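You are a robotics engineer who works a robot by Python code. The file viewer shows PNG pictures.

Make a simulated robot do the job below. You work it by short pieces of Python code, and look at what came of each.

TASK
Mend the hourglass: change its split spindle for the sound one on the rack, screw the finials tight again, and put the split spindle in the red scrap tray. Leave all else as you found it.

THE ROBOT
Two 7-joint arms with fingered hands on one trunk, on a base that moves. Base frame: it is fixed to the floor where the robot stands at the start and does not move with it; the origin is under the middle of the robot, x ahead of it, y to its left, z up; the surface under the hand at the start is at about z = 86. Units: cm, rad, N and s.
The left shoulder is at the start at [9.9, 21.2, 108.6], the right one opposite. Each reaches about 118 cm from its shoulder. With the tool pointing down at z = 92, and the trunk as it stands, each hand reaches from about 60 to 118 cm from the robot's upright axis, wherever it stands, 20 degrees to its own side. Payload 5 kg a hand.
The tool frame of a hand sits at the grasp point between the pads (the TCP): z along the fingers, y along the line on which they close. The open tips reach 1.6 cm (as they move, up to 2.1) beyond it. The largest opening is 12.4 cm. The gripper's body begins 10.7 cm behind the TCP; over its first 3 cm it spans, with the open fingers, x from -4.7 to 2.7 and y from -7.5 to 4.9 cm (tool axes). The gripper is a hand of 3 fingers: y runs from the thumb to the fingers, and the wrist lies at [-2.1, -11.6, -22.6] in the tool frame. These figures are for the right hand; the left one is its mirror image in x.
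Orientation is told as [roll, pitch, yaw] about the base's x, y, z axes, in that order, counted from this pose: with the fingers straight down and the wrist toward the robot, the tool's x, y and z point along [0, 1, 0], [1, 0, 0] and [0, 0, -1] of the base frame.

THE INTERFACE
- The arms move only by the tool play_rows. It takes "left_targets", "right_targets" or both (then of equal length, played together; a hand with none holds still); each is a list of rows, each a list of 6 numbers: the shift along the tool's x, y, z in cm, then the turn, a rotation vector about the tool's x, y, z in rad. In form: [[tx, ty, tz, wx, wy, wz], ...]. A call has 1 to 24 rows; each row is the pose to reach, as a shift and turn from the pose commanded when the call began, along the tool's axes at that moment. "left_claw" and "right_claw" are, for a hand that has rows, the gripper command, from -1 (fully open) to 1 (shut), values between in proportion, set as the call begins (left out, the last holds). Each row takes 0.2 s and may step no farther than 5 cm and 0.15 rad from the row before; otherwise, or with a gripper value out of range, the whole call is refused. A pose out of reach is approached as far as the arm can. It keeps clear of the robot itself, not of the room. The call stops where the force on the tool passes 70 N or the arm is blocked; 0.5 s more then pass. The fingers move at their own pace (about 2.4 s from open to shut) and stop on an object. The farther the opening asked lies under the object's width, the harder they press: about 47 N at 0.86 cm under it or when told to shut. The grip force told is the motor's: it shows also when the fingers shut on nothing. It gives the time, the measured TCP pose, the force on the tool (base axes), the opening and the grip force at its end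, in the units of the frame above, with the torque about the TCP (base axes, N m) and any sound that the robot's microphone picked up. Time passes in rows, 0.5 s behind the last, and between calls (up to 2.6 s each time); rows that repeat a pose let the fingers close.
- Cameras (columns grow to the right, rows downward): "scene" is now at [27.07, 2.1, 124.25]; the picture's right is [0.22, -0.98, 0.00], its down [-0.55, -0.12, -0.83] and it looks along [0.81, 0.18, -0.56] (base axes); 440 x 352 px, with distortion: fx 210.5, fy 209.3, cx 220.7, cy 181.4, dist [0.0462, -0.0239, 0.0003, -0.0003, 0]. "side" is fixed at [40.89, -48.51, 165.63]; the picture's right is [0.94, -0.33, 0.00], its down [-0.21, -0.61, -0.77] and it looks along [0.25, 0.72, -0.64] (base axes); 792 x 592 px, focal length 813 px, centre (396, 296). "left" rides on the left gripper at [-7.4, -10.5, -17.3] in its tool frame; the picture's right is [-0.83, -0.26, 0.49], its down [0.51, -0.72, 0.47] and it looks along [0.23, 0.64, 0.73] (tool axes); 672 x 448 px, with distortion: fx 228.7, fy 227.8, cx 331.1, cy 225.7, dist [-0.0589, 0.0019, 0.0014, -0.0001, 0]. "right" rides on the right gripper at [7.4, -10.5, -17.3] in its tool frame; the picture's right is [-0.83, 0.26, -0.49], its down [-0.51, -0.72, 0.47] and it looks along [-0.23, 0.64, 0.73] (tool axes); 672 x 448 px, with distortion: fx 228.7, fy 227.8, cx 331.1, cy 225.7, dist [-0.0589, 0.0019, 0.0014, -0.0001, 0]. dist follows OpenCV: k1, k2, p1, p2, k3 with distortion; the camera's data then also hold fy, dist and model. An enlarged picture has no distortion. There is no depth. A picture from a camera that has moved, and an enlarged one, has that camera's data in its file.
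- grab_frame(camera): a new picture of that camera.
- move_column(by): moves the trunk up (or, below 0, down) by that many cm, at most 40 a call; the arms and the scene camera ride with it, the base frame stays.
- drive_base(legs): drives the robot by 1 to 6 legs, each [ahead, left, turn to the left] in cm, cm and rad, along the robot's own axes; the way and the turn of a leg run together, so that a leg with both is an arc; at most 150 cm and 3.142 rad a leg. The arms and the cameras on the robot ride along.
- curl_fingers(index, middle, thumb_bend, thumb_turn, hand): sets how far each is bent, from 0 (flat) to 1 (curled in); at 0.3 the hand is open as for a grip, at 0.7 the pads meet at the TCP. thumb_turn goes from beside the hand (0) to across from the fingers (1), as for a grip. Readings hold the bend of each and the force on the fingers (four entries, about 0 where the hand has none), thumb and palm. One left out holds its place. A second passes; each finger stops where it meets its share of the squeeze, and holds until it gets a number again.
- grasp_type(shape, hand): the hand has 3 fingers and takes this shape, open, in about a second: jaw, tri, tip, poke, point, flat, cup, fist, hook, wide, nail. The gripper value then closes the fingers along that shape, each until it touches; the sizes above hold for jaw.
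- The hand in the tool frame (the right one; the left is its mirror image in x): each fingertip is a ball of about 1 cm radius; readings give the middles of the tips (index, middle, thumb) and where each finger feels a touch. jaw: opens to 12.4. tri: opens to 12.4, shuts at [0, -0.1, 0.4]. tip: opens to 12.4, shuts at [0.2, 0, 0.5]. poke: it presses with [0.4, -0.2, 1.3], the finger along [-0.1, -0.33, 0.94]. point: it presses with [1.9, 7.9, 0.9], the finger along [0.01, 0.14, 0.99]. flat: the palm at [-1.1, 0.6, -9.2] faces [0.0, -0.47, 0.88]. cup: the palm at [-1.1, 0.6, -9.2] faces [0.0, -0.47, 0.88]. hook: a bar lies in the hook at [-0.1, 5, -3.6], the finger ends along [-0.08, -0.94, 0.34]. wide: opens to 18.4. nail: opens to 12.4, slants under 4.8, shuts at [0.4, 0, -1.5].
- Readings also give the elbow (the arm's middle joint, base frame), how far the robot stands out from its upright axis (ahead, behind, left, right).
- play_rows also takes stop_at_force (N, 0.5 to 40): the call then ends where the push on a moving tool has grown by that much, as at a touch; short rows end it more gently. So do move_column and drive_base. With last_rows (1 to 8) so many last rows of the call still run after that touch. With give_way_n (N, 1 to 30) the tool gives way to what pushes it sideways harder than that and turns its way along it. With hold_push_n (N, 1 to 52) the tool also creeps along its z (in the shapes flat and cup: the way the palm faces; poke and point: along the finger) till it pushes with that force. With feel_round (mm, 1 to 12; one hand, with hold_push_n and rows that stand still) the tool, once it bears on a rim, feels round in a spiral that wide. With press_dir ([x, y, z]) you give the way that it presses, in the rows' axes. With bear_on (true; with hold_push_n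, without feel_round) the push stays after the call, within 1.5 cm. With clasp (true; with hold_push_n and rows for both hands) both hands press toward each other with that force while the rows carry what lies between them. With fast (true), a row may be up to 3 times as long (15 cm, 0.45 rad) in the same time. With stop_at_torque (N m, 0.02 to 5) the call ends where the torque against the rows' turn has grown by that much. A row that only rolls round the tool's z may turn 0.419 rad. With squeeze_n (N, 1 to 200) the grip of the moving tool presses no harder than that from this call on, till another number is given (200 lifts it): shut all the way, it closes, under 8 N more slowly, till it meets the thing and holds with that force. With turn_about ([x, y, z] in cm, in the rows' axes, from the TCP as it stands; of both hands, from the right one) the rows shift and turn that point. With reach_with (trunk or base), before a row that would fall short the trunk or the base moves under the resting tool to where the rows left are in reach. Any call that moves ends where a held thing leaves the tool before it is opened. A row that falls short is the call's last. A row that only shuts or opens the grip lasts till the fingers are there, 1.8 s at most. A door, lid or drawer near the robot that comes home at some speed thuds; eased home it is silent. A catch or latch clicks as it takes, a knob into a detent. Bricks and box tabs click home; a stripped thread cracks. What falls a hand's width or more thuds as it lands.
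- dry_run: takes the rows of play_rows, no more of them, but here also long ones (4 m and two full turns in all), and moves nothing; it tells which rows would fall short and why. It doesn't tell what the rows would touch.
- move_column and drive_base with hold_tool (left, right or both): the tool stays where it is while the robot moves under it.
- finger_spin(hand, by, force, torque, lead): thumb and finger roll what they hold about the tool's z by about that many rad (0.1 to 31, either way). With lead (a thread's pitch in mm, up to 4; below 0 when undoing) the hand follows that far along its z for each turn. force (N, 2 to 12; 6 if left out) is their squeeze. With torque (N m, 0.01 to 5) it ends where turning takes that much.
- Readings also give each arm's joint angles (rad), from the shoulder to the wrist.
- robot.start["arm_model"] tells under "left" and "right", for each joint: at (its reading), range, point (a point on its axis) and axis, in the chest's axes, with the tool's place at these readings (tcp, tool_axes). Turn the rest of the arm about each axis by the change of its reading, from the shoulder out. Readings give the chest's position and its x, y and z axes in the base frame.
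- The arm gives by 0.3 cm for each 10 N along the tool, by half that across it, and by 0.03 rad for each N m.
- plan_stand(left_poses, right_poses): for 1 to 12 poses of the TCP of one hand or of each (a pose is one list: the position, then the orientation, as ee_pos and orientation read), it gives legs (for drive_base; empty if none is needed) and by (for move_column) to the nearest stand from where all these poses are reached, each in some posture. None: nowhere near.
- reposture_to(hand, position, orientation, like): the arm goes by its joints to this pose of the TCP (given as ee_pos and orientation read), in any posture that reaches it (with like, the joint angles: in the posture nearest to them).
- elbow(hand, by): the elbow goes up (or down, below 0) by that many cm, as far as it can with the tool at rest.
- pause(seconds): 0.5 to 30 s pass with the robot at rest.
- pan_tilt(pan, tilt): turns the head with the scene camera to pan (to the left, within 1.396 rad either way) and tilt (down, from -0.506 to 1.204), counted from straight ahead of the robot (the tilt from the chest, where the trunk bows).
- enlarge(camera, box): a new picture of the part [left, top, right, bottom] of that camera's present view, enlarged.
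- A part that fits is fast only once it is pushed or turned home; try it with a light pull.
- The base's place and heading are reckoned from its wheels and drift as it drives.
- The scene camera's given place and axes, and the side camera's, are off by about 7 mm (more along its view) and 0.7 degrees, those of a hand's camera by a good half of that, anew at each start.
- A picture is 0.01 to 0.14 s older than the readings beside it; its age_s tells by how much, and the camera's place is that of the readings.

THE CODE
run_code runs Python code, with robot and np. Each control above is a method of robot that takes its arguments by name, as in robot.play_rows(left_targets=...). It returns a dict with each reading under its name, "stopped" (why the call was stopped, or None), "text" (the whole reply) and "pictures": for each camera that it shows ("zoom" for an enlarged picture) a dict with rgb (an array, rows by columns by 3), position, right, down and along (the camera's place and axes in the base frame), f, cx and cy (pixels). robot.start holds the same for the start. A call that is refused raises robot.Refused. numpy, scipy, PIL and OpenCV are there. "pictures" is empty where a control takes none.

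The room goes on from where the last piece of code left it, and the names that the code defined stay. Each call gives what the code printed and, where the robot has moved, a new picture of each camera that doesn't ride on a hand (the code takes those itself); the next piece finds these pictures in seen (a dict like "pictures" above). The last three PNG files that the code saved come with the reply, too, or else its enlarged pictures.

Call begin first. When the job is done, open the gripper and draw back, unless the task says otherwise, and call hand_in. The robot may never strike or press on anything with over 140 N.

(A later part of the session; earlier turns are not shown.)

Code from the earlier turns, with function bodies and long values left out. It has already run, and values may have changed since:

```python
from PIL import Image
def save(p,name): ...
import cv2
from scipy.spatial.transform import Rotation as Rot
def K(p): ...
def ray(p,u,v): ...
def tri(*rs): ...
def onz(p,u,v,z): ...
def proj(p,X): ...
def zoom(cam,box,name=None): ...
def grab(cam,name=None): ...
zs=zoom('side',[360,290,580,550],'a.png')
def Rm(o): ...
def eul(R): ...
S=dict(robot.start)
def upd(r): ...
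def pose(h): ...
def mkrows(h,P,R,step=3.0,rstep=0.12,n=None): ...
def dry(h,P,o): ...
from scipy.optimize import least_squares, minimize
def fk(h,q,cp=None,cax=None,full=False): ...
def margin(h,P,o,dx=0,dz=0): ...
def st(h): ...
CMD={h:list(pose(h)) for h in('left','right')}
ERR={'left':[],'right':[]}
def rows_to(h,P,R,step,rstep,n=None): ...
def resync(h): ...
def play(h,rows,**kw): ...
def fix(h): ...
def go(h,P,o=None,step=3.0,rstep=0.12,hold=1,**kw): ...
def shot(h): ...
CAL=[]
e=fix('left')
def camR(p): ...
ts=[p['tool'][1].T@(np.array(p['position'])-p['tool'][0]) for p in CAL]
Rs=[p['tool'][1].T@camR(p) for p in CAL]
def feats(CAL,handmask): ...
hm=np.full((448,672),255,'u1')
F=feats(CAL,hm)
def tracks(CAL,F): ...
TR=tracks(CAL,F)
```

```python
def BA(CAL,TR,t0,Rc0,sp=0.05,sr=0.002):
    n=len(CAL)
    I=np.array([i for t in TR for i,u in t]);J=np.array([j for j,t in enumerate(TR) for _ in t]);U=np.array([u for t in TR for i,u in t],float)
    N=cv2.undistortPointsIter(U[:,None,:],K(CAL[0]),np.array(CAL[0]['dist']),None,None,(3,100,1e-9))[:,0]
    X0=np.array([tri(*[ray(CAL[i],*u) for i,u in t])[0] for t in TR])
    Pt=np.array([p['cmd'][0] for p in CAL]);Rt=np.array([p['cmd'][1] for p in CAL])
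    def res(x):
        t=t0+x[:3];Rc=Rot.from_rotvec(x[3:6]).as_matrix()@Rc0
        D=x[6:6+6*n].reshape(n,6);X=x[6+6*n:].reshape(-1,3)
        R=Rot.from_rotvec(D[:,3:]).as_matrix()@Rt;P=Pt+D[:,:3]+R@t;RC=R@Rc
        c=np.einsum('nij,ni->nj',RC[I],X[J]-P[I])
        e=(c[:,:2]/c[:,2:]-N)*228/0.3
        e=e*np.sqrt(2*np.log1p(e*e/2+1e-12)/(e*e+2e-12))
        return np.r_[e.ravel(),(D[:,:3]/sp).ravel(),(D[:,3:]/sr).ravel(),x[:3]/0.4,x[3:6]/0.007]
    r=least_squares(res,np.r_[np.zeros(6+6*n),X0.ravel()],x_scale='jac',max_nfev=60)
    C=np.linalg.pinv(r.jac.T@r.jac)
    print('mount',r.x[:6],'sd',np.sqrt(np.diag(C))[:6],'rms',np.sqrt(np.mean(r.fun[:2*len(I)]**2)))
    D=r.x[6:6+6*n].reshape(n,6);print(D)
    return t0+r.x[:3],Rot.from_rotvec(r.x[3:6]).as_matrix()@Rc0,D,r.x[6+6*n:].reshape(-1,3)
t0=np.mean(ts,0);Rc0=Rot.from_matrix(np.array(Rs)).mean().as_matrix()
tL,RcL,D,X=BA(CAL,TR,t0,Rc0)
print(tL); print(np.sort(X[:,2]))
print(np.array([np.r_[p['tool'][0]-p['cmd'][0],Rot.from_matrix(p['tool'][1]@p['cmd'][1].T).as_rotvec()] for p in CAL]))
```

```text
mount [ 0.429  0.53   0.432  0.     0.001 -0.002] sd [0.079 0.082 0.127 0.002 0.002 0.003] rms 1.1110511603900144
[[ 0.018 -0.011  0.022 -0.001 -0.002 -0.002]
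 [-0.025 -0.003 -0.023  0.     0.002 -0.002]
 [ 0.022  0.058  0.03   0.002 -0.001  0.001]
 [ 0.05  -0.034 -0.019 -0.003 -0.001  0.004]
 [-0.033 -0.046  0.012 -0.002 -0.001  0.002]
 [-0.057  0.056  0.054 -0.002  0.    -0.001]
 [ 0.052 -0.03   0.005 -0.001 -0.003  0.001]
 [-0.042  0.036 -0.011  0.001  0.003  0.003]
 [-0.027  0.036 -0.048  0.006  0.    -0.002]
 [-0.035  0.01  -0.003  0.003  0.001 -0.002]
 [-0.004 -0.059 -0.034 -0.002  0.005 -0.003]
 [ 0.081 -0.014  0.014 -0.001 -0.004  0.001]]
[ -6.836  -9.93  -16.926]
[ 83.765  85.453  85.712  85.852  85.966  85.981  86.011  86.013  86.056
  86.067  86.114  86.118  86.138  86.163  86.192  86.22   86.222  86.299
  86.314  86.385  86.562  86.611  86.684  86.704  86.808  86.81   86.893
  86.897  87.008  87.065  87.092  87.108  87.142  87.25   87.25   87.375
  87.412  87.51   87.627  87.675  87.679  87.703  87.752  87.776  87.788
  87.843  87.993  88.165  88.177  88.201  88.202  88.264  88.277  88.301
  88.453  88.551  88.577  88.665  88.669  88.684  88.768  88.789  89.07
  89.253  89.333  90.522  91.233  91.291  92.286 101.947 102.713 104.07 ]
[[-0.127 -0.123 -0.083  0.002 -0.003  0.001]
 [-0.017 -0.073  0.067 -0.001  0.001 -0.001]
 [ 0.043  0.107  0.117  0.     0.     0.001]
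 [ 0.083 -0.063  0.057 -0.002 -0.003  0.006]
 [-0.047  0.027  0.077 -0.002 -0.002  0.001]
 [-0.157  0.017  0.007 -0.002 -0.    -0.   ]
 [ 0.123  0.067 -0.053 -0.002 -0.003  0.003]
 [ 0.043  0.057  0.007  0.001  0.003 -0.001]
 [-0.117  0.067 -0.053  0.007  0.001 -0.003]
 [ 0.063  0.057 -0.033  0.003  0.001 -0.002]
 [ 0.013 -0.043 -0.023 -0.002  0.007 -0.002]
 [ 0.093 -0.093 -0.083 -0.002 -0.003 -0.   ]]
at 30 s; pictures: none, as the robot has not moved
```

```python
from PIL import ImageDraw
MNT={'left':(tL,RcL)}
def cal(p,h,T=None):
    q=dict(p);P,R=T if T is not None else CMD[h]
    t,Rc=MNT[h];q['position']=P+R@t;M=R@Rc;q['right'],q['down'],q['along']=M.T;return q
CC=[cal(p,'left',(p['cmd'][0]+d[:3],Rot.from_rotvec(d[3:]).as_matrix()@p['cmd'][1])) for p,d in zip(CAL,D)]
FIN={'L':np.array([60.8,7.9,103.2]),'F':np.array([68.3,5.2,103.2]),'R':np.array([62.3,0.1,103.2])}
def blob(p,X,rad=1.3):
    uv=proj(p,X);im=cv2.resize(p['rgb'],None,fx=4,fy=4,interpolation=cv2.INTER_CUBIC).astype(float)
    m=((im[...,1]>105)&(im[...,0]-im[...,2]>35)&(im[...,1]>0.8*im[...,0])).astype('u1')
    m=cv2.morphologyEx(m,cv2.MORPH_OPEN,cv2.getStructuringElement(cv2.MORPH_ELLIPSE,(21,21)))
    n,l,s,c=cv2.connectedComponentsWithStats(m);c=(c+0.5)/4-0.5
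    k=1+np.argmin(np.linalg.norm(c[1:]-uv,axis=1));d=np.linalg.norm(X-p['position'])
    return c[k],np.linalg.norm(c[k]-uv),np.sqrt(s[k,4]/np.pi)/4*d/p['f']
for k,X in FIN.items():
    B=[blob(p,X) for p in CC]; print(k,[(round(b[1],1),round(b[2],2)) for b in B])
    ok=[i for i,b in enumerate(B) if b[1]<12 and 1.1<b[2]<1.5]
    print(tri(*[ray(CC[i],*B[i][0]) for i in ok]))
def mark(p,Xs,name,rad=None):
    im=Image.fromarray(p['rgb']);d=ImageDraw.Draw(im)
    for X in Xs:
        u,v=proj(p,X);d.line([u-5,v,u+5,v],fill='red');d.line([u,v-5,u,v+5],fill='red')
        if rad:
            r=rad*p['f']/np.linalg.norm(X-p['position']);d.ellipse([u-r,v-r,u+r,v+r],outline='lime')
    if name: im.save(name)
    return np.array(im)
def tips(h): P,R=CMD[h];return [P+R@np.array(t) for t in S[h+'_fingertips']]
z=cal(zoom('left',[250,200,460,360]),'left');mark(z,tips('left')+list(FIN.values()),'a.png',1.0)
```

```text
L [(np.float64(6.7), np.float64(1.24)), (np.float64(7.2), np.float64(1.14)), (np.float64(5.9), np.float64(1.24)), (np.float64(8.1), np.float64(1.15)), (np.float64(7.7), np.float64(1.26)), (np.float64(8.5), np.float64(1.24)), (np.float64(8.5), np.float64(1.33)), (np.float64(8.6), np.float64(1.43)), (np.float64(4.2), np.float64(0.74)), (np.float64(45.4), np.float64(1.14)), (np.float64(9.2), np.float64(1.39)), (np.float64(8.2), np.float64(1.2))]
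(array([ 60.962,   8.667, 103.718]), [0.125, 0.036, 0.03, 0.058, 0.026, 0.015, 0.108, 0.065, 0.045, 0.017])
F [(np.float64(4.9), np.float64(0.96)), (np.float64(6.2), np.float64(1.01)), (np.float64(5.7), np.float64(1.13)), (np.float64(6.2), np.float64(0.97)), (np.float64(7.8), np.float64(1.24)), (np.float64(8.3), np.float64(1.2)), (np.float64(13.6), np.float64(2.16)), (np.float64(10.9), np.float64(1.45)), (np.float64(42.1), np.float64(1.37)), (np.float64(38.7), np.float64(1.27)), (np.float64(8.1), np.float64(1.11)), (np.float64(7.2), np.float64(1.09))]
(array([ 68.299,   6.045, 104.097]), [0.057, 0.032, 0.06, 0.109, 0.085])
R [(np.float64(4.9), np.float64(1.15)), (np.float64(6.0), np.float64(1.12)), (np.float64(4.4), np.float64(1.2)), (np.float64(7.0), np.float64(1.15)), (np.float64(6.9), np.float64(1.36)), (np.float64(8.2), np.float64(1.43)), (np.float64(9.1), np.float64(1.67)), (np.float64(9.5), np.float64(1.67)), (np.float64(7.3), np.float64(1.18)), (np.float64(6.0), np.float64(1.1)), (np.float64(7.2), np.float64(1.28)), (np.float64(7.1), np.float64(1.19))]
(array([ 62.432,   0.841, 103.798]), [0.113, 0.033, 0.035, 0.046, 0.016, 0.039, 0.024, 0.06, 0.025])
at 30 s; pictures: a.png
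```

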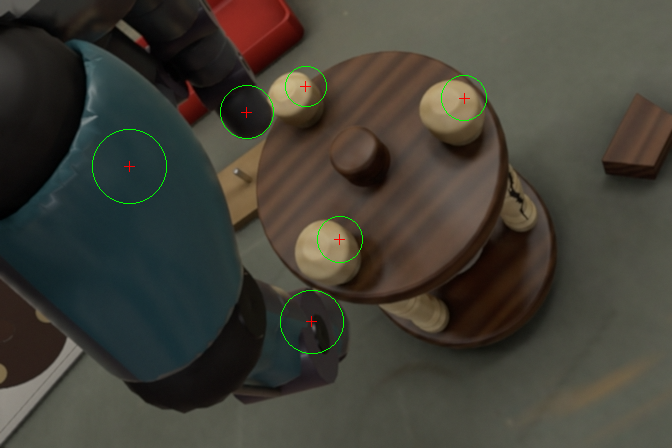

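```python
ZL=[z]
go('left',[57,14,110],[0,0,0.0]); ZL.append(cal(zoom('left',[330,170,540,330]),'left'))
go('left',[58,30,114],[0,0,-0.2])
r=upd(robot.grasp_type(shape='tip',hand='right'))
resync('right')
play('right',[[0]*6]*2,right_claw=0.0)
CALR=[]
go('right',[54,-18,113],[0,0,0.2])
for P,o in [([58,-2,112],[0,0,1.0]),([58,-2,112],[-0.25,0,0.7]),([58,-2,112],[0.25,0,0.4]),([58,-1,111],[0,-0.3,0.3]),([60,-1,111],[0,0.2,0.1]),([60,-2,110],[0,0,-0.2]),([62,-2,110],[0,0,-0.5]),([62,-2,116],[-0.2,-0.2,-0.2]),([57,5,110],[0,0,0.0]),([55,8,110],[0,0,0.4]),([66,3,110],[0,0,0.4]),([60,1,110],[0,0,0.2]),([62,-12,106],[0,0,0.7]),([64,-20,100],[0,0,0.9])]:
    go('right',P,o); CALR.append(shot('right')); print(ERR['right'][-1],S['right_joint angles'])
print(np.mean(ERR['right'],0),np.std(ERR['right'],0))
e=fix('right')
for p in CALR: p['cmd']=[p['cmd'][0]+e[:3],Rot.from_rotvec(e[3:]).as_matrix()@p['cmd'][1]]
save(CALR[-1],'a.png')
```

```text
[ 0.18  -0.11  -0.19   0.002  0.003 -0.001] [2.129, 0.597, -0.895, 1.824, -1.602, 1.567, -2.939]
[-0.08  -0.04  -0.12   0.001  0.003 -0.004] [2.239, 0.576, -1.03, 1.962, -1.899, 1.684, -2.642]
[-0.02   0.01   0.08  -0.002  0.002  0.002] [2.108, 0.637, -0.885, 1.925, -1.768, 1.593, -2.26]
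[-0.09  -0.18  -0.06   0.001  0.002 -0.   ] [2.147, 0.646, -1.009, 2.154, -2.18, 1.611, -2.115]
[ 0.12  -0.06  -0.16   0.001  0.004 -0.   ] [2.365, 0.518, -1.197, 1.759, -1.754, 1.801, -2.058]
[-0.01  -0.11   0.     0.002  0.003  0.002] [2.487, 0.562, -1.384, 1.909, -1.881, 1.778, -1.679]
[ 0.04   0.01   0.11   0.005  0.004 -0.002] [2.592, 0.487, -1.527, 1.806, -1.819, 1.848, -1.419]
[ 0.06  -0.1   -0.08  -0.006  0.     0.001] [2.702, 0.463, -1.566, 1.841, -1.944, 1.824, -1.749]
[ 0.02  -0.01  -0.02   0.001  0.005 -0.   ] [2.566, 0.489, -1.457, 1.927, -1.806, 1.639, -1.723]
[ 0.18   0.02  -0.1   -0.003 -0.003  0.002] [2.508, 0.506, -1.389, 1.946, -1.766, 1.464, -2.066]
[ 0.11  -0.06   0.04  -0.002 -0.001  0.002] [2.457, 0.538, -1.4, 1.721, -1.772, 1.388, -2.323]
[-0.01  -0.06   0.02   0.005  0.003 -0.002] [2.51, 0.597, -1.419, 1.904, -1.799, 1.508, -2.018]
[ 0.34   0.05  -0.24   0.001 -0.003  0.001] [2.368, 0.881, -1.347, 1.878, -1.573, 1.255, -2.8]
[-0.74   3.54   2.43  -0.002  0.002 -0.098] [2.169, 0.927, -1.176, 1.847, -1.569, 1.293, -3.012]
[ 0.004  0.18   0.119  0.     0.002 -0.006] [0.22  0.869 0.607 0.003 0.002 0.024]
at 59 s; pictures: scene, side, a.png
```

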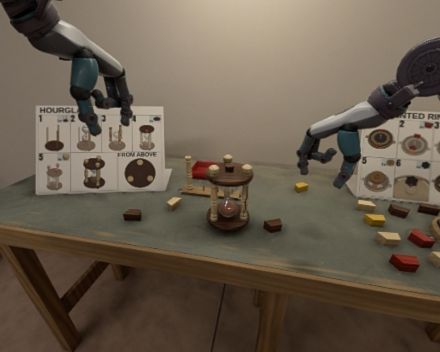

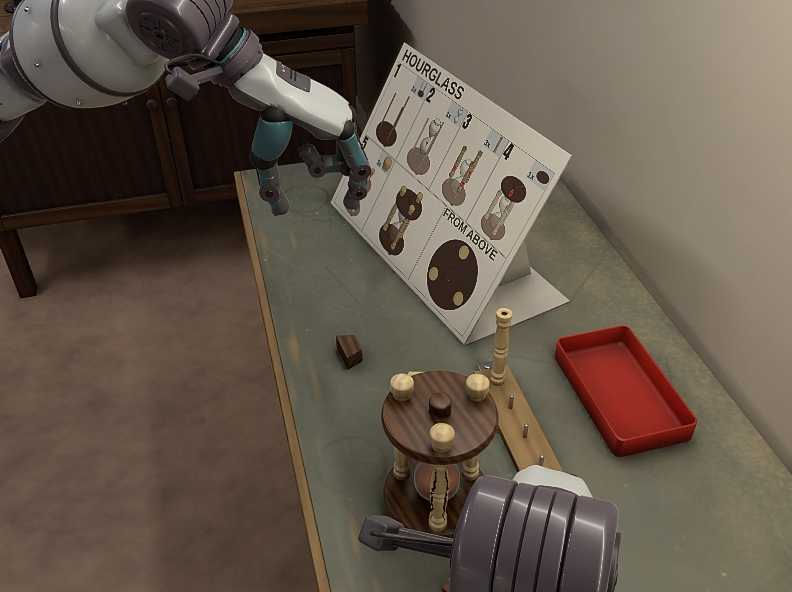

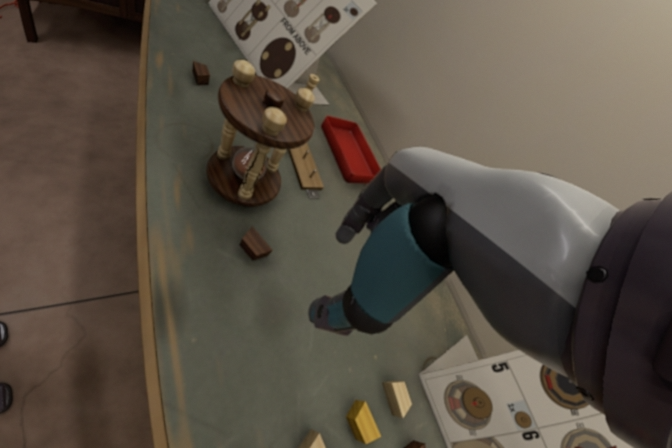

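```python
print(S['text'][:400])
CALR=CALR[:-1]
e2=np.mean([np.r_[p['tool'][0]-p['cmd'][0],Rot.from_matrix(p['tool'][1]@p['cmd'][1].T).as_rotvec()] for p in CALR],0)
for p in CALR: p['cmd']=[p['cmd'][0]+e2[:3],Rot.from_rotvec(e2[3:]).as_matrix()@p['cmd'][1]]
resync('right')
ts=[p['tool'][1].T@(np.array(p['position'])-p['tool'][0]) for p in CALR]; Rs=[p['tool'][1].T@camR(p) for p in CALR]
t0=np.mean(ts,0);Rc0=Rot.from_matrix(np.array(Rs)).mean().as_matrix();print(t0)
FR=feats(CALR,hm[:,::-1].copy());TRR=tracks(CALR,FR);print(len(TRR))
tR,RcR,DR,X=BA(CALR,TRR,t0,Rc0)
MNT['right']=(tR,RcR)
CR=[cal(p,'right',(p['cmd'][0]+d[:3],Rot.from_rotvec(d[3:]).as_matrix()@p['cmd'][1])) for p,d in zip(CALR,DR)]
FIN={'L':np.array([60.96,8.67,103.8]),'F':np.array([68.3,6.0,103.8]),'R':np.array([62.43,0.84,103.8])}
for k,X in FIN.items():
    B=[blob(p,X) for p in CR]; print(k,[(float(round(b[1],1)),float(round(b[2],2))) for b in B])
    ok=[i for i,b in enumerate(B) if b[1]<6 and 1.05<b[2]<1.5]
    if len(ok)>1: print(tri(*[ray(CR[i],*B[i][0]) for i in ok]))
zc=zoom('scene',[195,145,265,240],'a.png')
zc2=zoom('scene',[200,148,260,196],'b.png')
```

```text
clock: 58.8
left_ee_pos: [57.86, 30.02, 113.91]
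left_orientation: [0.002, -0.001, -0.198]
left_wrist_force: [-0.3, -1.2, -0.1]
left_ft_torque: [-0.01, -0.01, -0.02]
left_gripper_width: 6.09
left_finger_force: 0.1
left_shape: tip
left_bend: [0.5, 0.93, 0.5, 1.0]
left_finger forces: [0.1, 0.1, 0.0, 0.0, 0.1, 0.0]
left_fingertips: [[0.04, 4.02, 0.41], [1.25, -0.42, -5.68], [0.02, -4.04, 0.33]]
left_j
[  7.312 -10.446 -17.357]
90
mount [-0.082 -0.04   0.579  0.013 -0.01   0.004] sd [0.087 0.079 0.118 0.002 0.002 0.002] rms 1.169344931993369
[[-0.038 -0.008 -0.035  0.     0.002  0.002]
 [-0.043 -0.042 -0.021  0.002  0.004 -0.003]
 [-0.067  0.029  0.038 -0.001  0.001 -0.001]
 [-0.061  0.028 -0.029 -0.     0.002 -0.   ]
 [-0.01  -0.002 -0.059 -0.001 -0.     0.   ]
 [ 0.053  0.02  -0.008  0.001 -0.     0.002]
 [-0.01   0.023  0.064  0.003  0.    -0.002]
 [ 0.013 -0.02   0.033 -0.005  0.     0.001]
 [-0.061 -0.033 -0.042 -0.     0.002 -0.002]
 [ 0.124  0.008 -0.011 -0.002 -0.006  0.001]
 [ 0.003  0.016  0.04  -0.002 -0.001 -0.   ]
 [-0.025 -0.043  0.071  0.003  0.    -0.002]
 [ 0.12   0.023 -0.04   0.002 -0.003  0.002]]
L [(0.6, 1.05), (0.9, 1.07), (1.1, 1.16), (0.9, 1.11), (1.1, 1.23), (1.0, 1.33), (1.5, 1.49), (1.5, 1.54), (0.6, 1.12), (0.8, 1.09), (1.0, 1.3), (0.3, 1.18), (0.5, 1.18)]
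(array([ 60.965,   8.584, 103.803]), [0.104, 0.042, 0.067, 0.032, 0.029, 0.019, 0.03, 0.027, 0.046, 0.056, 0.054, 0.052])
F [(42.2, 1.26), (0.9, 0.91), (1.3, 1.07), (0.8, 0.84), (1.3, 1.14), (1.5, 1.15), (1.9, 1.27), (1.8, 1.28), (0.8, 1.05), (41.5, 1.28), (1.8, 1.09), (0.8, 1.05), (1.3, 1.05)]
(array([ 68.461,   5.913, 103.837]), [0.047, 0.026, 0.004, 0.021, 0.032, 0.038, 0.074, 0.029])
R [(0.5, 1.08), (0.8, 1.05), (0.8, 1.16), (0.5, 1.06), (0.7, 1.11), (0.6, 1.13), (0.9, 1.18), (1.0, 1.28), (0.5, 1.08), (58.7, 1.17), (0.5, 1.27), (0.2, 1.11), (0.2, 1.07)]
(array([ 62.399,   0.78 , 103.825]), [0.078, 0.057, 0.02, 0.022, 0.028, 0.03, 0.044, 0.04, 0.039, 0.043, 0.024])
at 59 s; pictures: a.png, b.png
```

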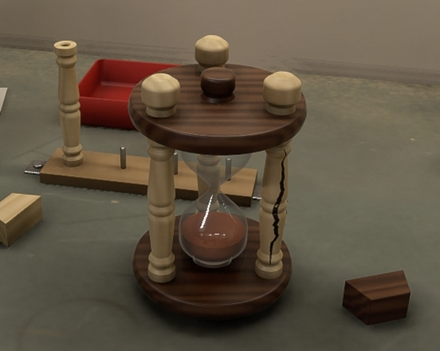

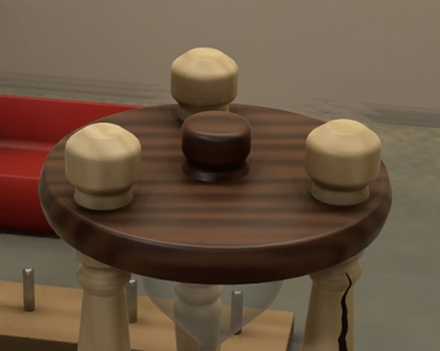

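```python
FIN={'L':np.array([60.96,8.62,103.75]),'F':np.array([68.42,5.95,103.75]),'R':np.array([62.41,0.81,103.75])}
go('right',[58,-26,110],[0,0,0.4])
go('left',[62.41,0.81,111],[0,0,-0.33],left_claw=0.25)
go('left',[62.41,0.81,106.8],step=1.5,hold=2); st('left'); print(ERR['left'][-2:])
z=cal(zoom('left',[270,210,420,340]),'left');mark(z,tips('left')+list(FIN.values()),'a.png',1.0)
zoom('side',[380,360,500,470],'b.png')
```

```text
left pos [62.34, 0.81, 106.54] ori [-0.003, -0.002, -0.326] F [1.4, 0.2, 0.4] T [-0.02, 0.01, 0.03] w 4.5 ff 0.0 tips [[0.01, 3.2, 0.51], [1.25, -0.42, -5.68], [-0.03, -3.37, 0.39]] q [2.457, 0.637, -1.433, 1.885, 1.337, -1.395, 0.953]
[array([-0.01 ,  0.15 ,  0.16 , -0.001,  0.   ,  0.004]), array([-0.07 ,  0.   , -0.26 , -0.003, -0.001,  0.004])]
at 64 s; pictures: scene, side, a.png, b.png
```

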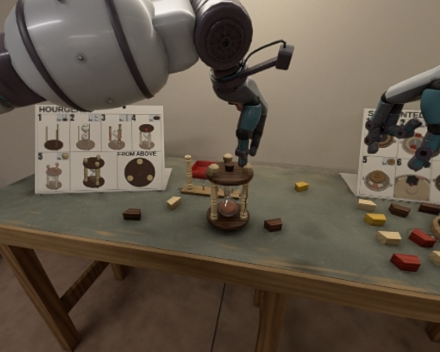

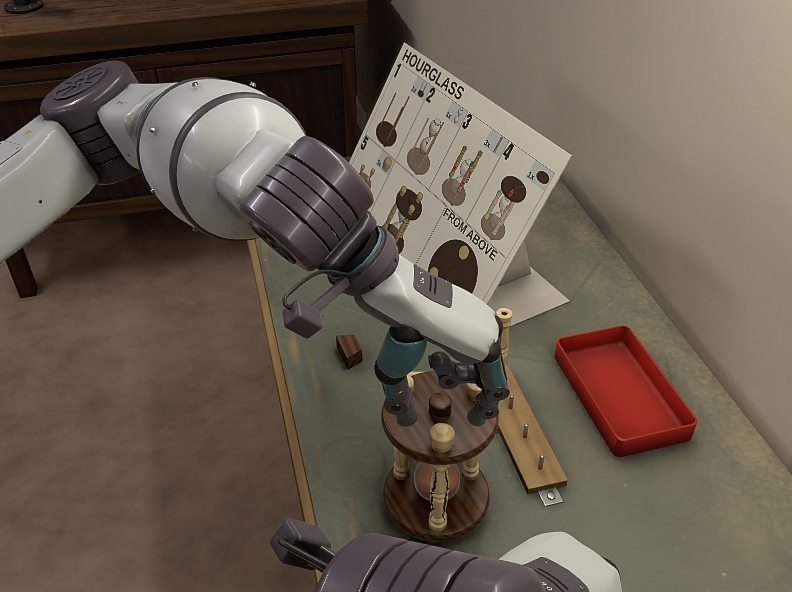

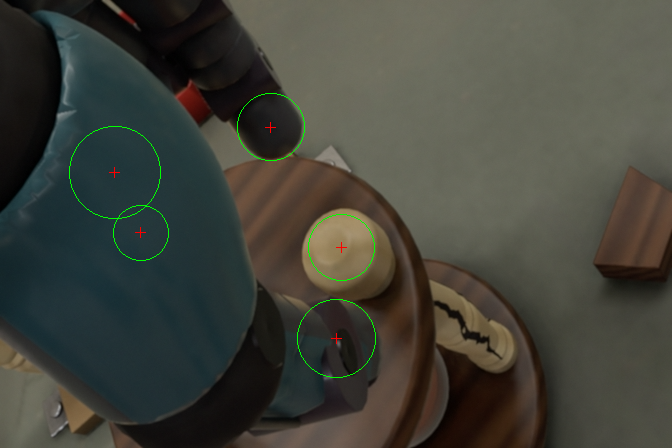

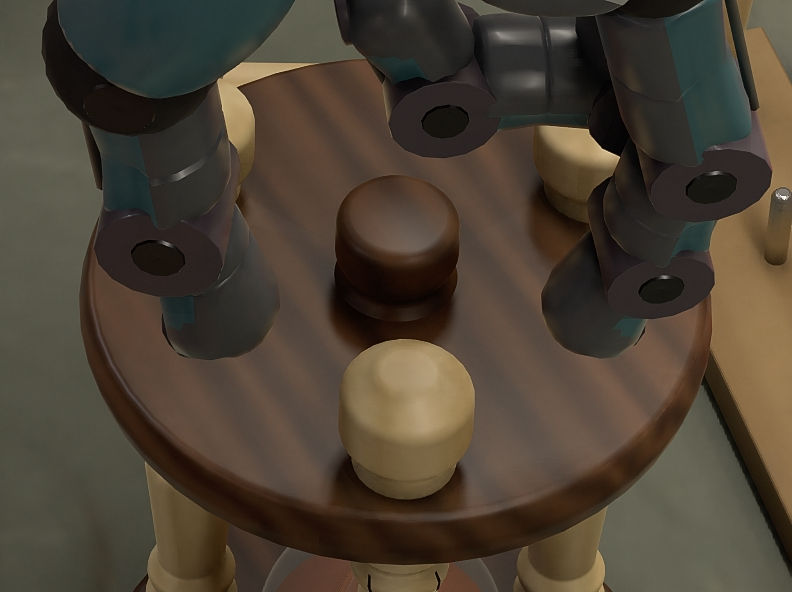

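```python
go('left',[62.41,0.81,104.8],step=1.0,hold=2); st('left')
keep=[CMD['left'][0].copy(),CMD['left'][1].copy()]
r=play('left',[[0,0,0.1*(i+1),0,0,0] for i in range(20)],stop_at_force=2.0); st('left'); print(r['left_finger forces'])
print([k for k in r.keys()])
print(r['text'])
```

```text
left pos [62.2, 0.81, 104.69] ori [-0.003, 0.0, -0.329] F [-0.2, 0.3, 0.3] T [-0.03, 0.0, -0.02] w 4.5 ff 0.0 tips [[0.01, 3.2, 0.51], [1.25, -0.42, -5.68], [-0.03, -3.37, 0.39]] q [2.449, 0.644, -1.456, 1.902, 1.316, -1.374, 0.97]
left pos [62.38, 0.91, 103.34] ori [-0.004, -0.004, -0.324] F [-0.1, 1.1, 6.1] T [0.03, 0.07, -0.01] w 4.54 ff 0.1 tips [[-0.06, 3.34, 0.53], [1.25, -0.42, -5.68], [-0.01, -3.54, 0.35]] q [2.428, 0.649, -1.459, 1.913, 1.292, -1.363, 0.979]
[0.2, 0.0, 0.1, 0.0, 0.2, 0.1]
['stopped', 'text', 'clock', 'left_ee_pos', 'left_orientation', 'left_wrist_force', 'left_ft_torque', 'left_gripper_width', 'left_finger_force', 'left_shape', 'left_bend', 'left_finger forces', 'left_fingertips', 'left_touch', 'left_joint angles', 'left_elbow', 'right_ee_pos', 'right_orientation', 'right_wrist_force', 'right_ft_torque', 'right_gripper_width', 'right_finger_force', 'right_shape', 'right_bend', 'right_finger forces', 'right_fingertips', 'right_joint angles', 'right_elbow', "left joints allow a turn about the tool's z of", 'trunk travel left (down, up)', 'robot x, y, heading', 'stands out', 'chest position', 'chest axes', 'head pan, tilt', 'pictures']
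clock: 69.5
left_ee_pos: [62.38, 0.91, 103.34]
left_orientation: [-0.004, -0.004, -0.324]
left_wrist_force: [-0.1, 1.1, 6.1]
left_ft_torque: [0.03, 0.07, -0.01]
left_gripper_width: 4.54
left_finger_force: 0.1
left_shape: tip
left_bend: [0.54, 0.93, 0.55, 1.0]
left_finger forces: [0.2, 0.0, 0.1, 0.0, 0.2, 0.1]
left_fingertips: [[-0.06, 3.34, 0.53], [1.25, -0.42, -5.68], [-0.01, -3.54, 0.35]]
left_touch: [[-0.5, 3.64, 1.51], -, -]
left_joint angles: [2.428, 0.649, -1.459, 1.913, 1.292, -1.363, 0.979]
left_elbow: [36.89, 47.39, 117.49]
right_ee_pos: [57.58, -26.11, 110.07]
right_orientation: [-0.004, -0.002, 0.397]
right_wrist_force: [0.6, -0.3, -0.2]
right_ft_torque: [-0.02, 0.04, 0.0]
right_gripper_width: 6.22
right_finger_force: 0.0
right_shape: tip
right_bend: [0.5, 0.93, 0.5, 1.0]
right_finger forces: [0.0, 0.0, 0.1, 0.0, 0.1, 0.0]
right_fingertips: [[0.05, 3.99, 0.57], [-1.31, -0.44, -5.71], [-0.01, -4.15, 0.46]]
right_joint angles: [2.311, 1.108, -1.143, 1.979, -1.625, 1.459, -2.649]
right_elbow: [22.1, -62.41, 112.51]
left joints allow a turn about the tool's z of: [3.491, -2.618]
trunk travel left (down, up): [-27.5, 28.9]
robot x, y, heading: [-12.0, 0.09, 0.003]
stands out: [80.6, 29.8, 55.1, 71.5]
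chest position: [-3.86, 0.02, 109.49]
chest axes: [[0.8061, 0.0026, -0.5918], [-0.0033, 1.0, -0.0001], [0.5918, 0.002, 0.8061]]
head pan, tilt: [0.119, 0.501]
at 70 s; pictures: scene, side
```

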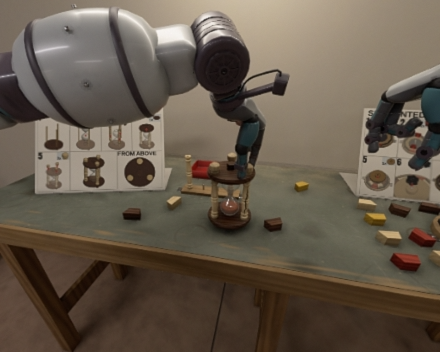

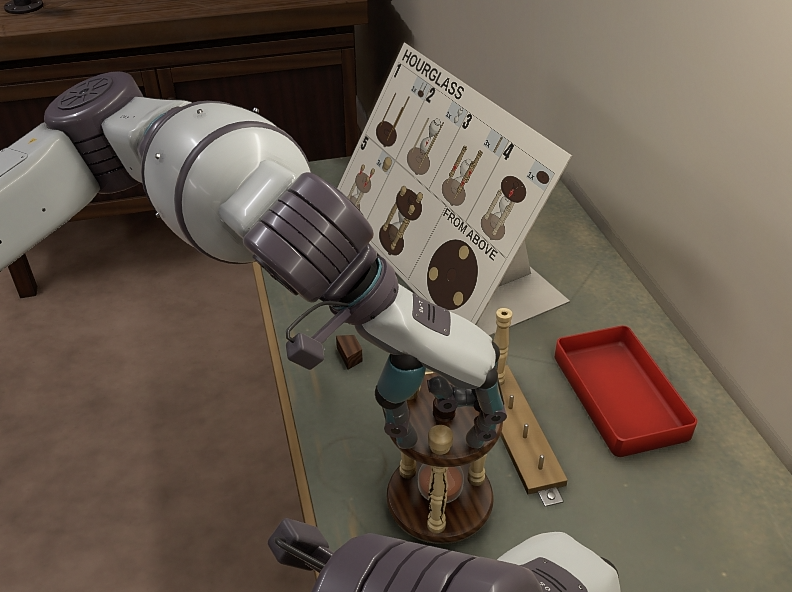

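```python
a=zoom('scene',[195,145,265,240],'a.png')
b=zoom('side',[360,290,580,550],'b.png')
Image.fromarray(np.hstack([zc['rgb'],a['rgb']])).save('a.png')
Image.fromarray(np.hstack([zs['rgb'][:,150:500],b['rgb'][:,150:500]])).save('b.png')
```

```text
at 72 s; pictures: a.png, b.png
```

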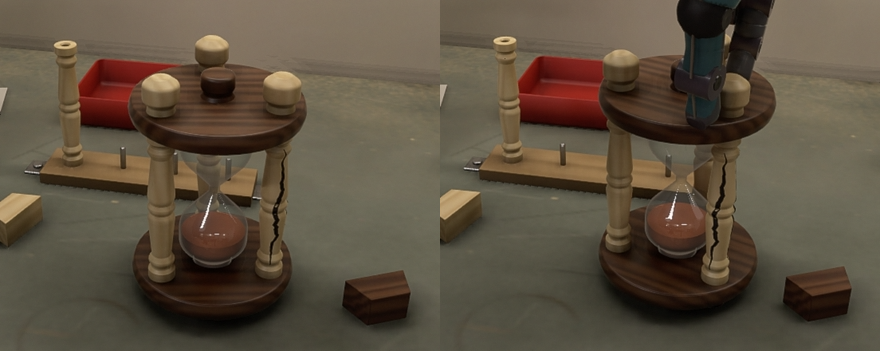

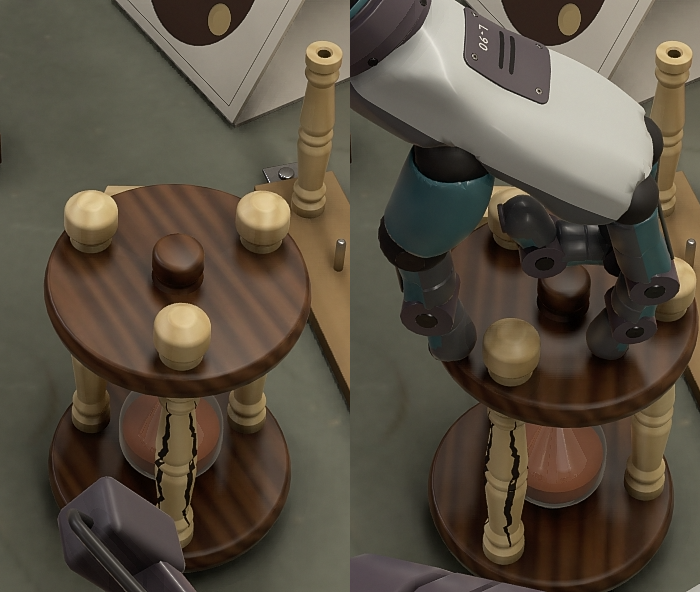

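```python
r=play('left',[[0,0,-0.08*(i+1),0,0,0] for i in range(12)]+[[0,0,-0.96-0.3*(i+1),0,0,0] for i in range(10)]); st('left'); print([ (k,r[k]) for k in r if 'sound' in k or 'heard' in k])
a=zoom('scene',[195,145,265,240])
b=zoom('side',[360,290,580,550])
Image.fromarray(np.hstack([zc['rgb'],a['rgb']])).save('a.png')
Image.fromarray(np.hstack([zs['rgb'][:,150:500],b['rgb'][:,150:500]])).save('b.png')
```

```text
left pos [62.34, 0.83, 106.67] ori [-0.004, -0.001, -0.327] F [0.2, -0.5, 0.8] T [-0.02, -0.01, 0.04] w 4.47 ff 0.1 tips [[0.02, 3.31, 0.51], [1.25, -0.42, -5.68], [-0.01, -3.54, 0.35]] q [2.457, 0.639, -1.435, 1.885, 1.337, -1.393, 0.953]
[]
at 79 s; pictures: scene, side, a.png, b.png
```

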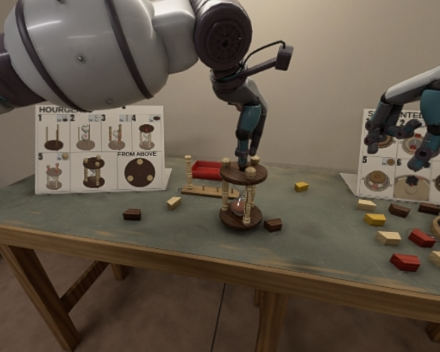

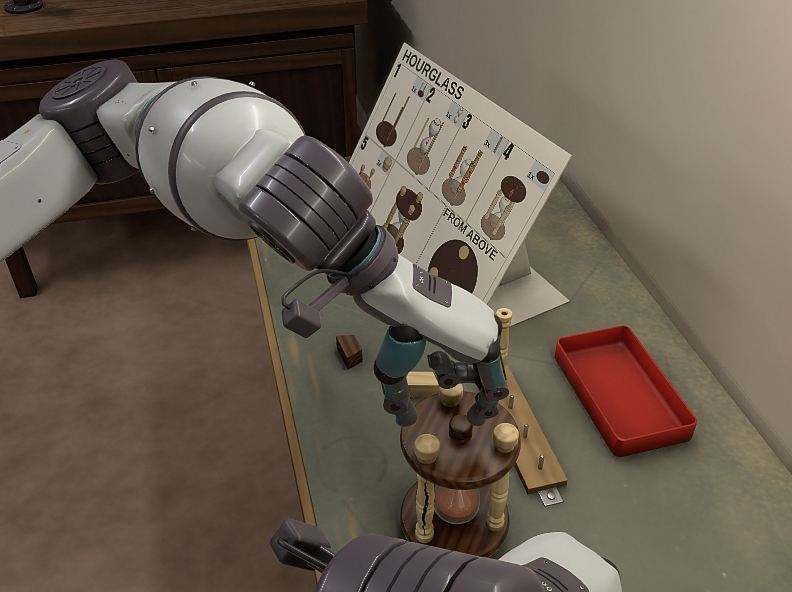

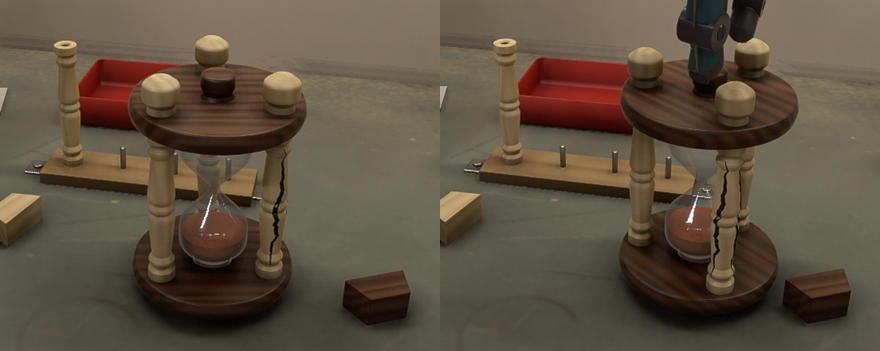

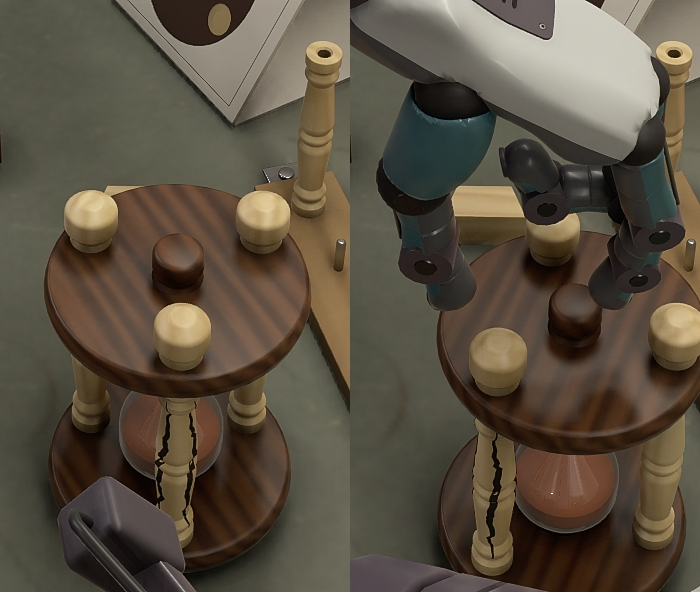

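```python
ORIG=dict(FIN)
V=[]
def lview(h,X,half=10):
    p=cal(grab(h),h);u,v=proj(p,X);d=np.linalg.norm(X-p['position']);w=half*p['f']/d
    return cal(zoom(h,[max(0,u-w*1.5),max(0,v-w),min(672,u+w*1.5),min(448,v+w)]),h)
C0=np.array([65,2,102.])
for P,o in [([60,6,111],[0,0,-0.33]),([60,12,110],[0,0,0.3]),([60,13,110],[0,0,-1.0])]:
    go('left',P,o,hold=2); V.append(lview('left',C0,8)); print(ERR['left'][-1])
go('left',[60,22,113],[0,0,-0.4])
for o in ([1.1,0,-0.3],[1.1,0,0],[1.2,0,-0.7],[1.4,0,-0.5]):
    print(o,dry('right',[62,-16,98],o),margin('right',np.array([62,-16,98]),o),margin('right',np.array([68,-1,95]),o),margin('right',np.array([61,0,95]),o))
Image.fromarray(np.vstack([np.hstack([V[0]['rgb'],V[1]['rgb']]),np.hstack([V[2]['rgb'],V[2]['rgb']*0])])).save('a.png')
```

```text
[ 0.     0.14  -0.01  -0.004  0.     0.003]
[ 0.07  -0.07  -0.06  -0.005 -0.001  0.   ]
[ 0.06  -0.07   0.03  -0.006  0.001 -0.001]
[1.1, 0, -0.3] every row is in reach
right fingertips at the last pose, as now bent (base frame): [[65.7, -16.7, 97.7], [59.7, -21.2, 99.4], [57.8, -14.4, 97.8]] 0.31 0.36 0.26
[1.1, 0, 0] every row is in reach
right fingertips at the last pose, as now bent (base frame): [[65.8, -15.5, 97.7], [61.4, -21.6, 99.4], [57.6, -15.6, 97.8]] 0.49 0.59 0.4
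[1.2, 0, -0.7] every row is in reach
right fingertips at the last pose, as now bent (base frame): [[65.1, -18.1, 97.8], [57.7, -20.1, 98.8], [58.8, -12.9, 97.8]] 0.08 -0.12 -0.12
[1.4, 0, -0.5] every row is in reach
right fingertips at the last pose, as now bent (base frame): [[65.5, -17.4, 97.9], [58.6, -20.9, 97.6], [58.3, -13.6, 97.9]] 0.23 0.06 0.02
at 87 s; pictures: scene, side, a.png
```

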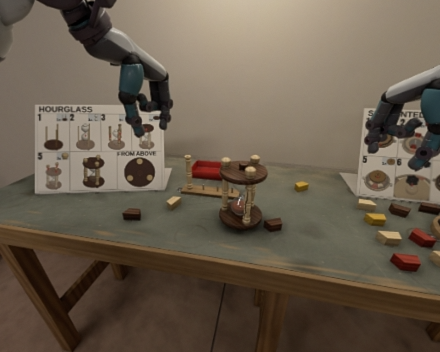

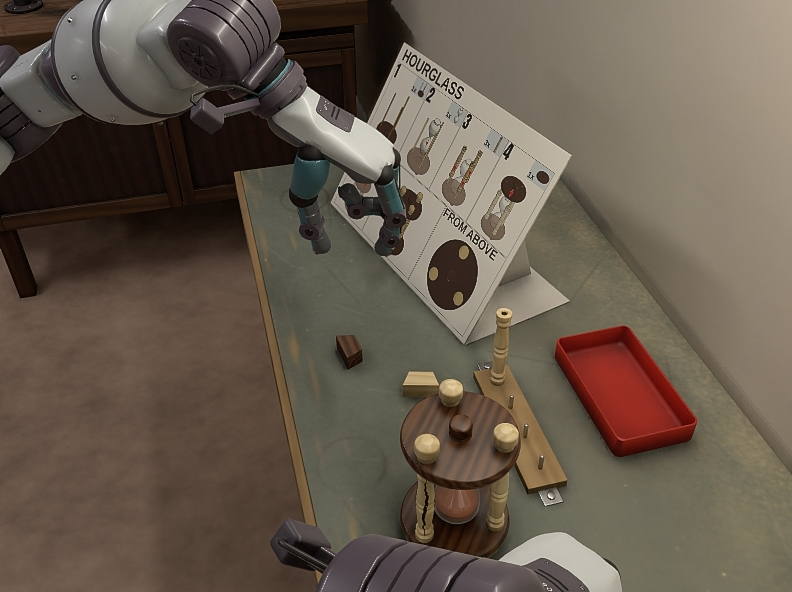

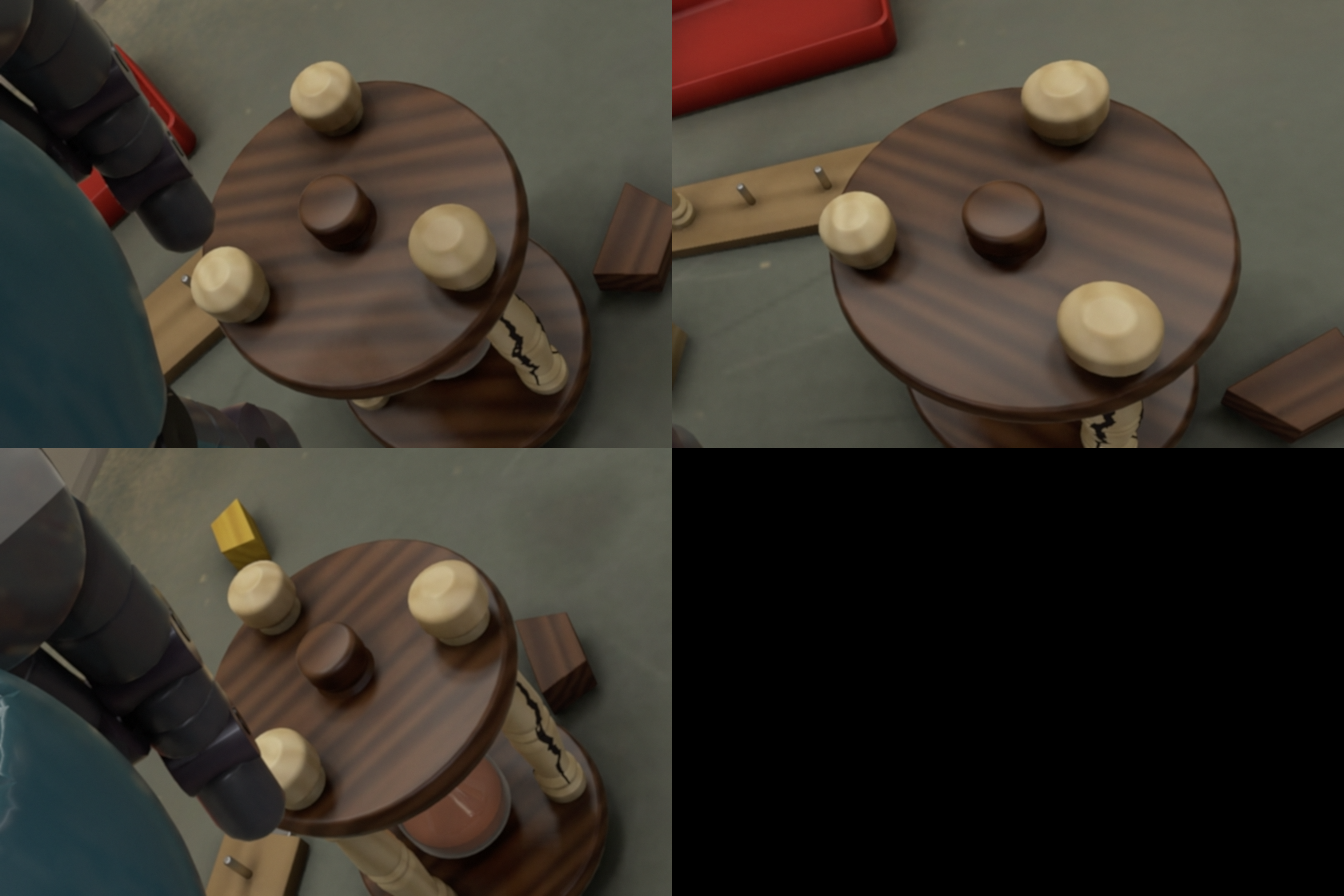

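```python
from scipy.spatial import ConvexHull
from scipy.ndimage import map_coordinates, gaussian_filter
top={'L':[(220,271),(176,207),(277,302)],'F':[(322,78),(394,77),(256,130)],'R':[(443,234),(434,312),(440,138)]}
for k,t in top.items():
    X,e=tri(*[ray(p,*u) for p,u in zip(V,t)]);print(k,X,e);FIN[k]=X
TH=np.linspace(0,2*np.pi,48,endpoint=False)
def rings(X,prof,Rr=np.eye(3)): return np.vstack([np.c_[r*np.cos(TH),r*np.sin(TH),np.full(48,z)] for r,z in prof])@Rr.T+X
# profile from the top centre downward
FP=[(0.45,0),(1.0,-0.25),(1.22,-0.6),(1.22,-1.45),(0.95,-1.75),(0.95,-2.4)]
def outline(p,X,prof,Rr=np.eye(3)):
    uv=proj(p,rings(X,prof,Rr));return uv[ConvexHull(uv).vertices]
def drawm(p,items,name=None):
    im=p['rgb'].copy()
    for X,prof in items:
        cv2.polylines(im,[np.round(outline(p,X,prof)*16).astype(np.int32)],True,(0,255,0),1,cv2.LINE_AA,4)
    if name: Image.fromarray(im).save(name)
    return im
ims=[drawm(p,[(X,FP[:4]) for X in FIN.values()]+[(X,FP[4:]) for X in FIN.values()]) for p in V]
go('right',[59,-20,102],[1.1,0,-0.1],hold=2);st('right');print(ERR['right'][-1])
z=lview('right',np.array([65,2,96.]),11)
ims.append(drawm(z,[(X,FP[:4]) for X in FIN.values()]+[(X,FP[4:]) for X in FIN.values()]))
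Image.fromarray(np.vstack([np.hstack(ims[:2]),np.hstack(ims[2:])])).save('a.png')
```

```text
L [ 65.523   6.06  104.016] [0.097, 0.311, 0.295]
F [ 68.584  -1.558 103.693] [0.104, 0.176, 0.192]
R [ 60.62   -0.042 103.756] [0.064, 0.027, 0.07]
right pos [58.77, -20.23, 102.1] ori [1.098, -0.003, -0.102] F [0.0, 0.1, 0.7] T [0.0, -0.01, 0.0] w 6.22 ff 0.0 tips [[0.05, 3.99, 0.57], [-1.31, -0.44, -5.71], [-0.01, -4.15, 0.46]] q [1.857, 1.368, -1.133, 2.135, -1.555, 0.485, -1.897]
[-0.23  -0.23   0.1   -0.002 -0.003 -0.002]
at 89 s; pictures: scene, side, a.png
```

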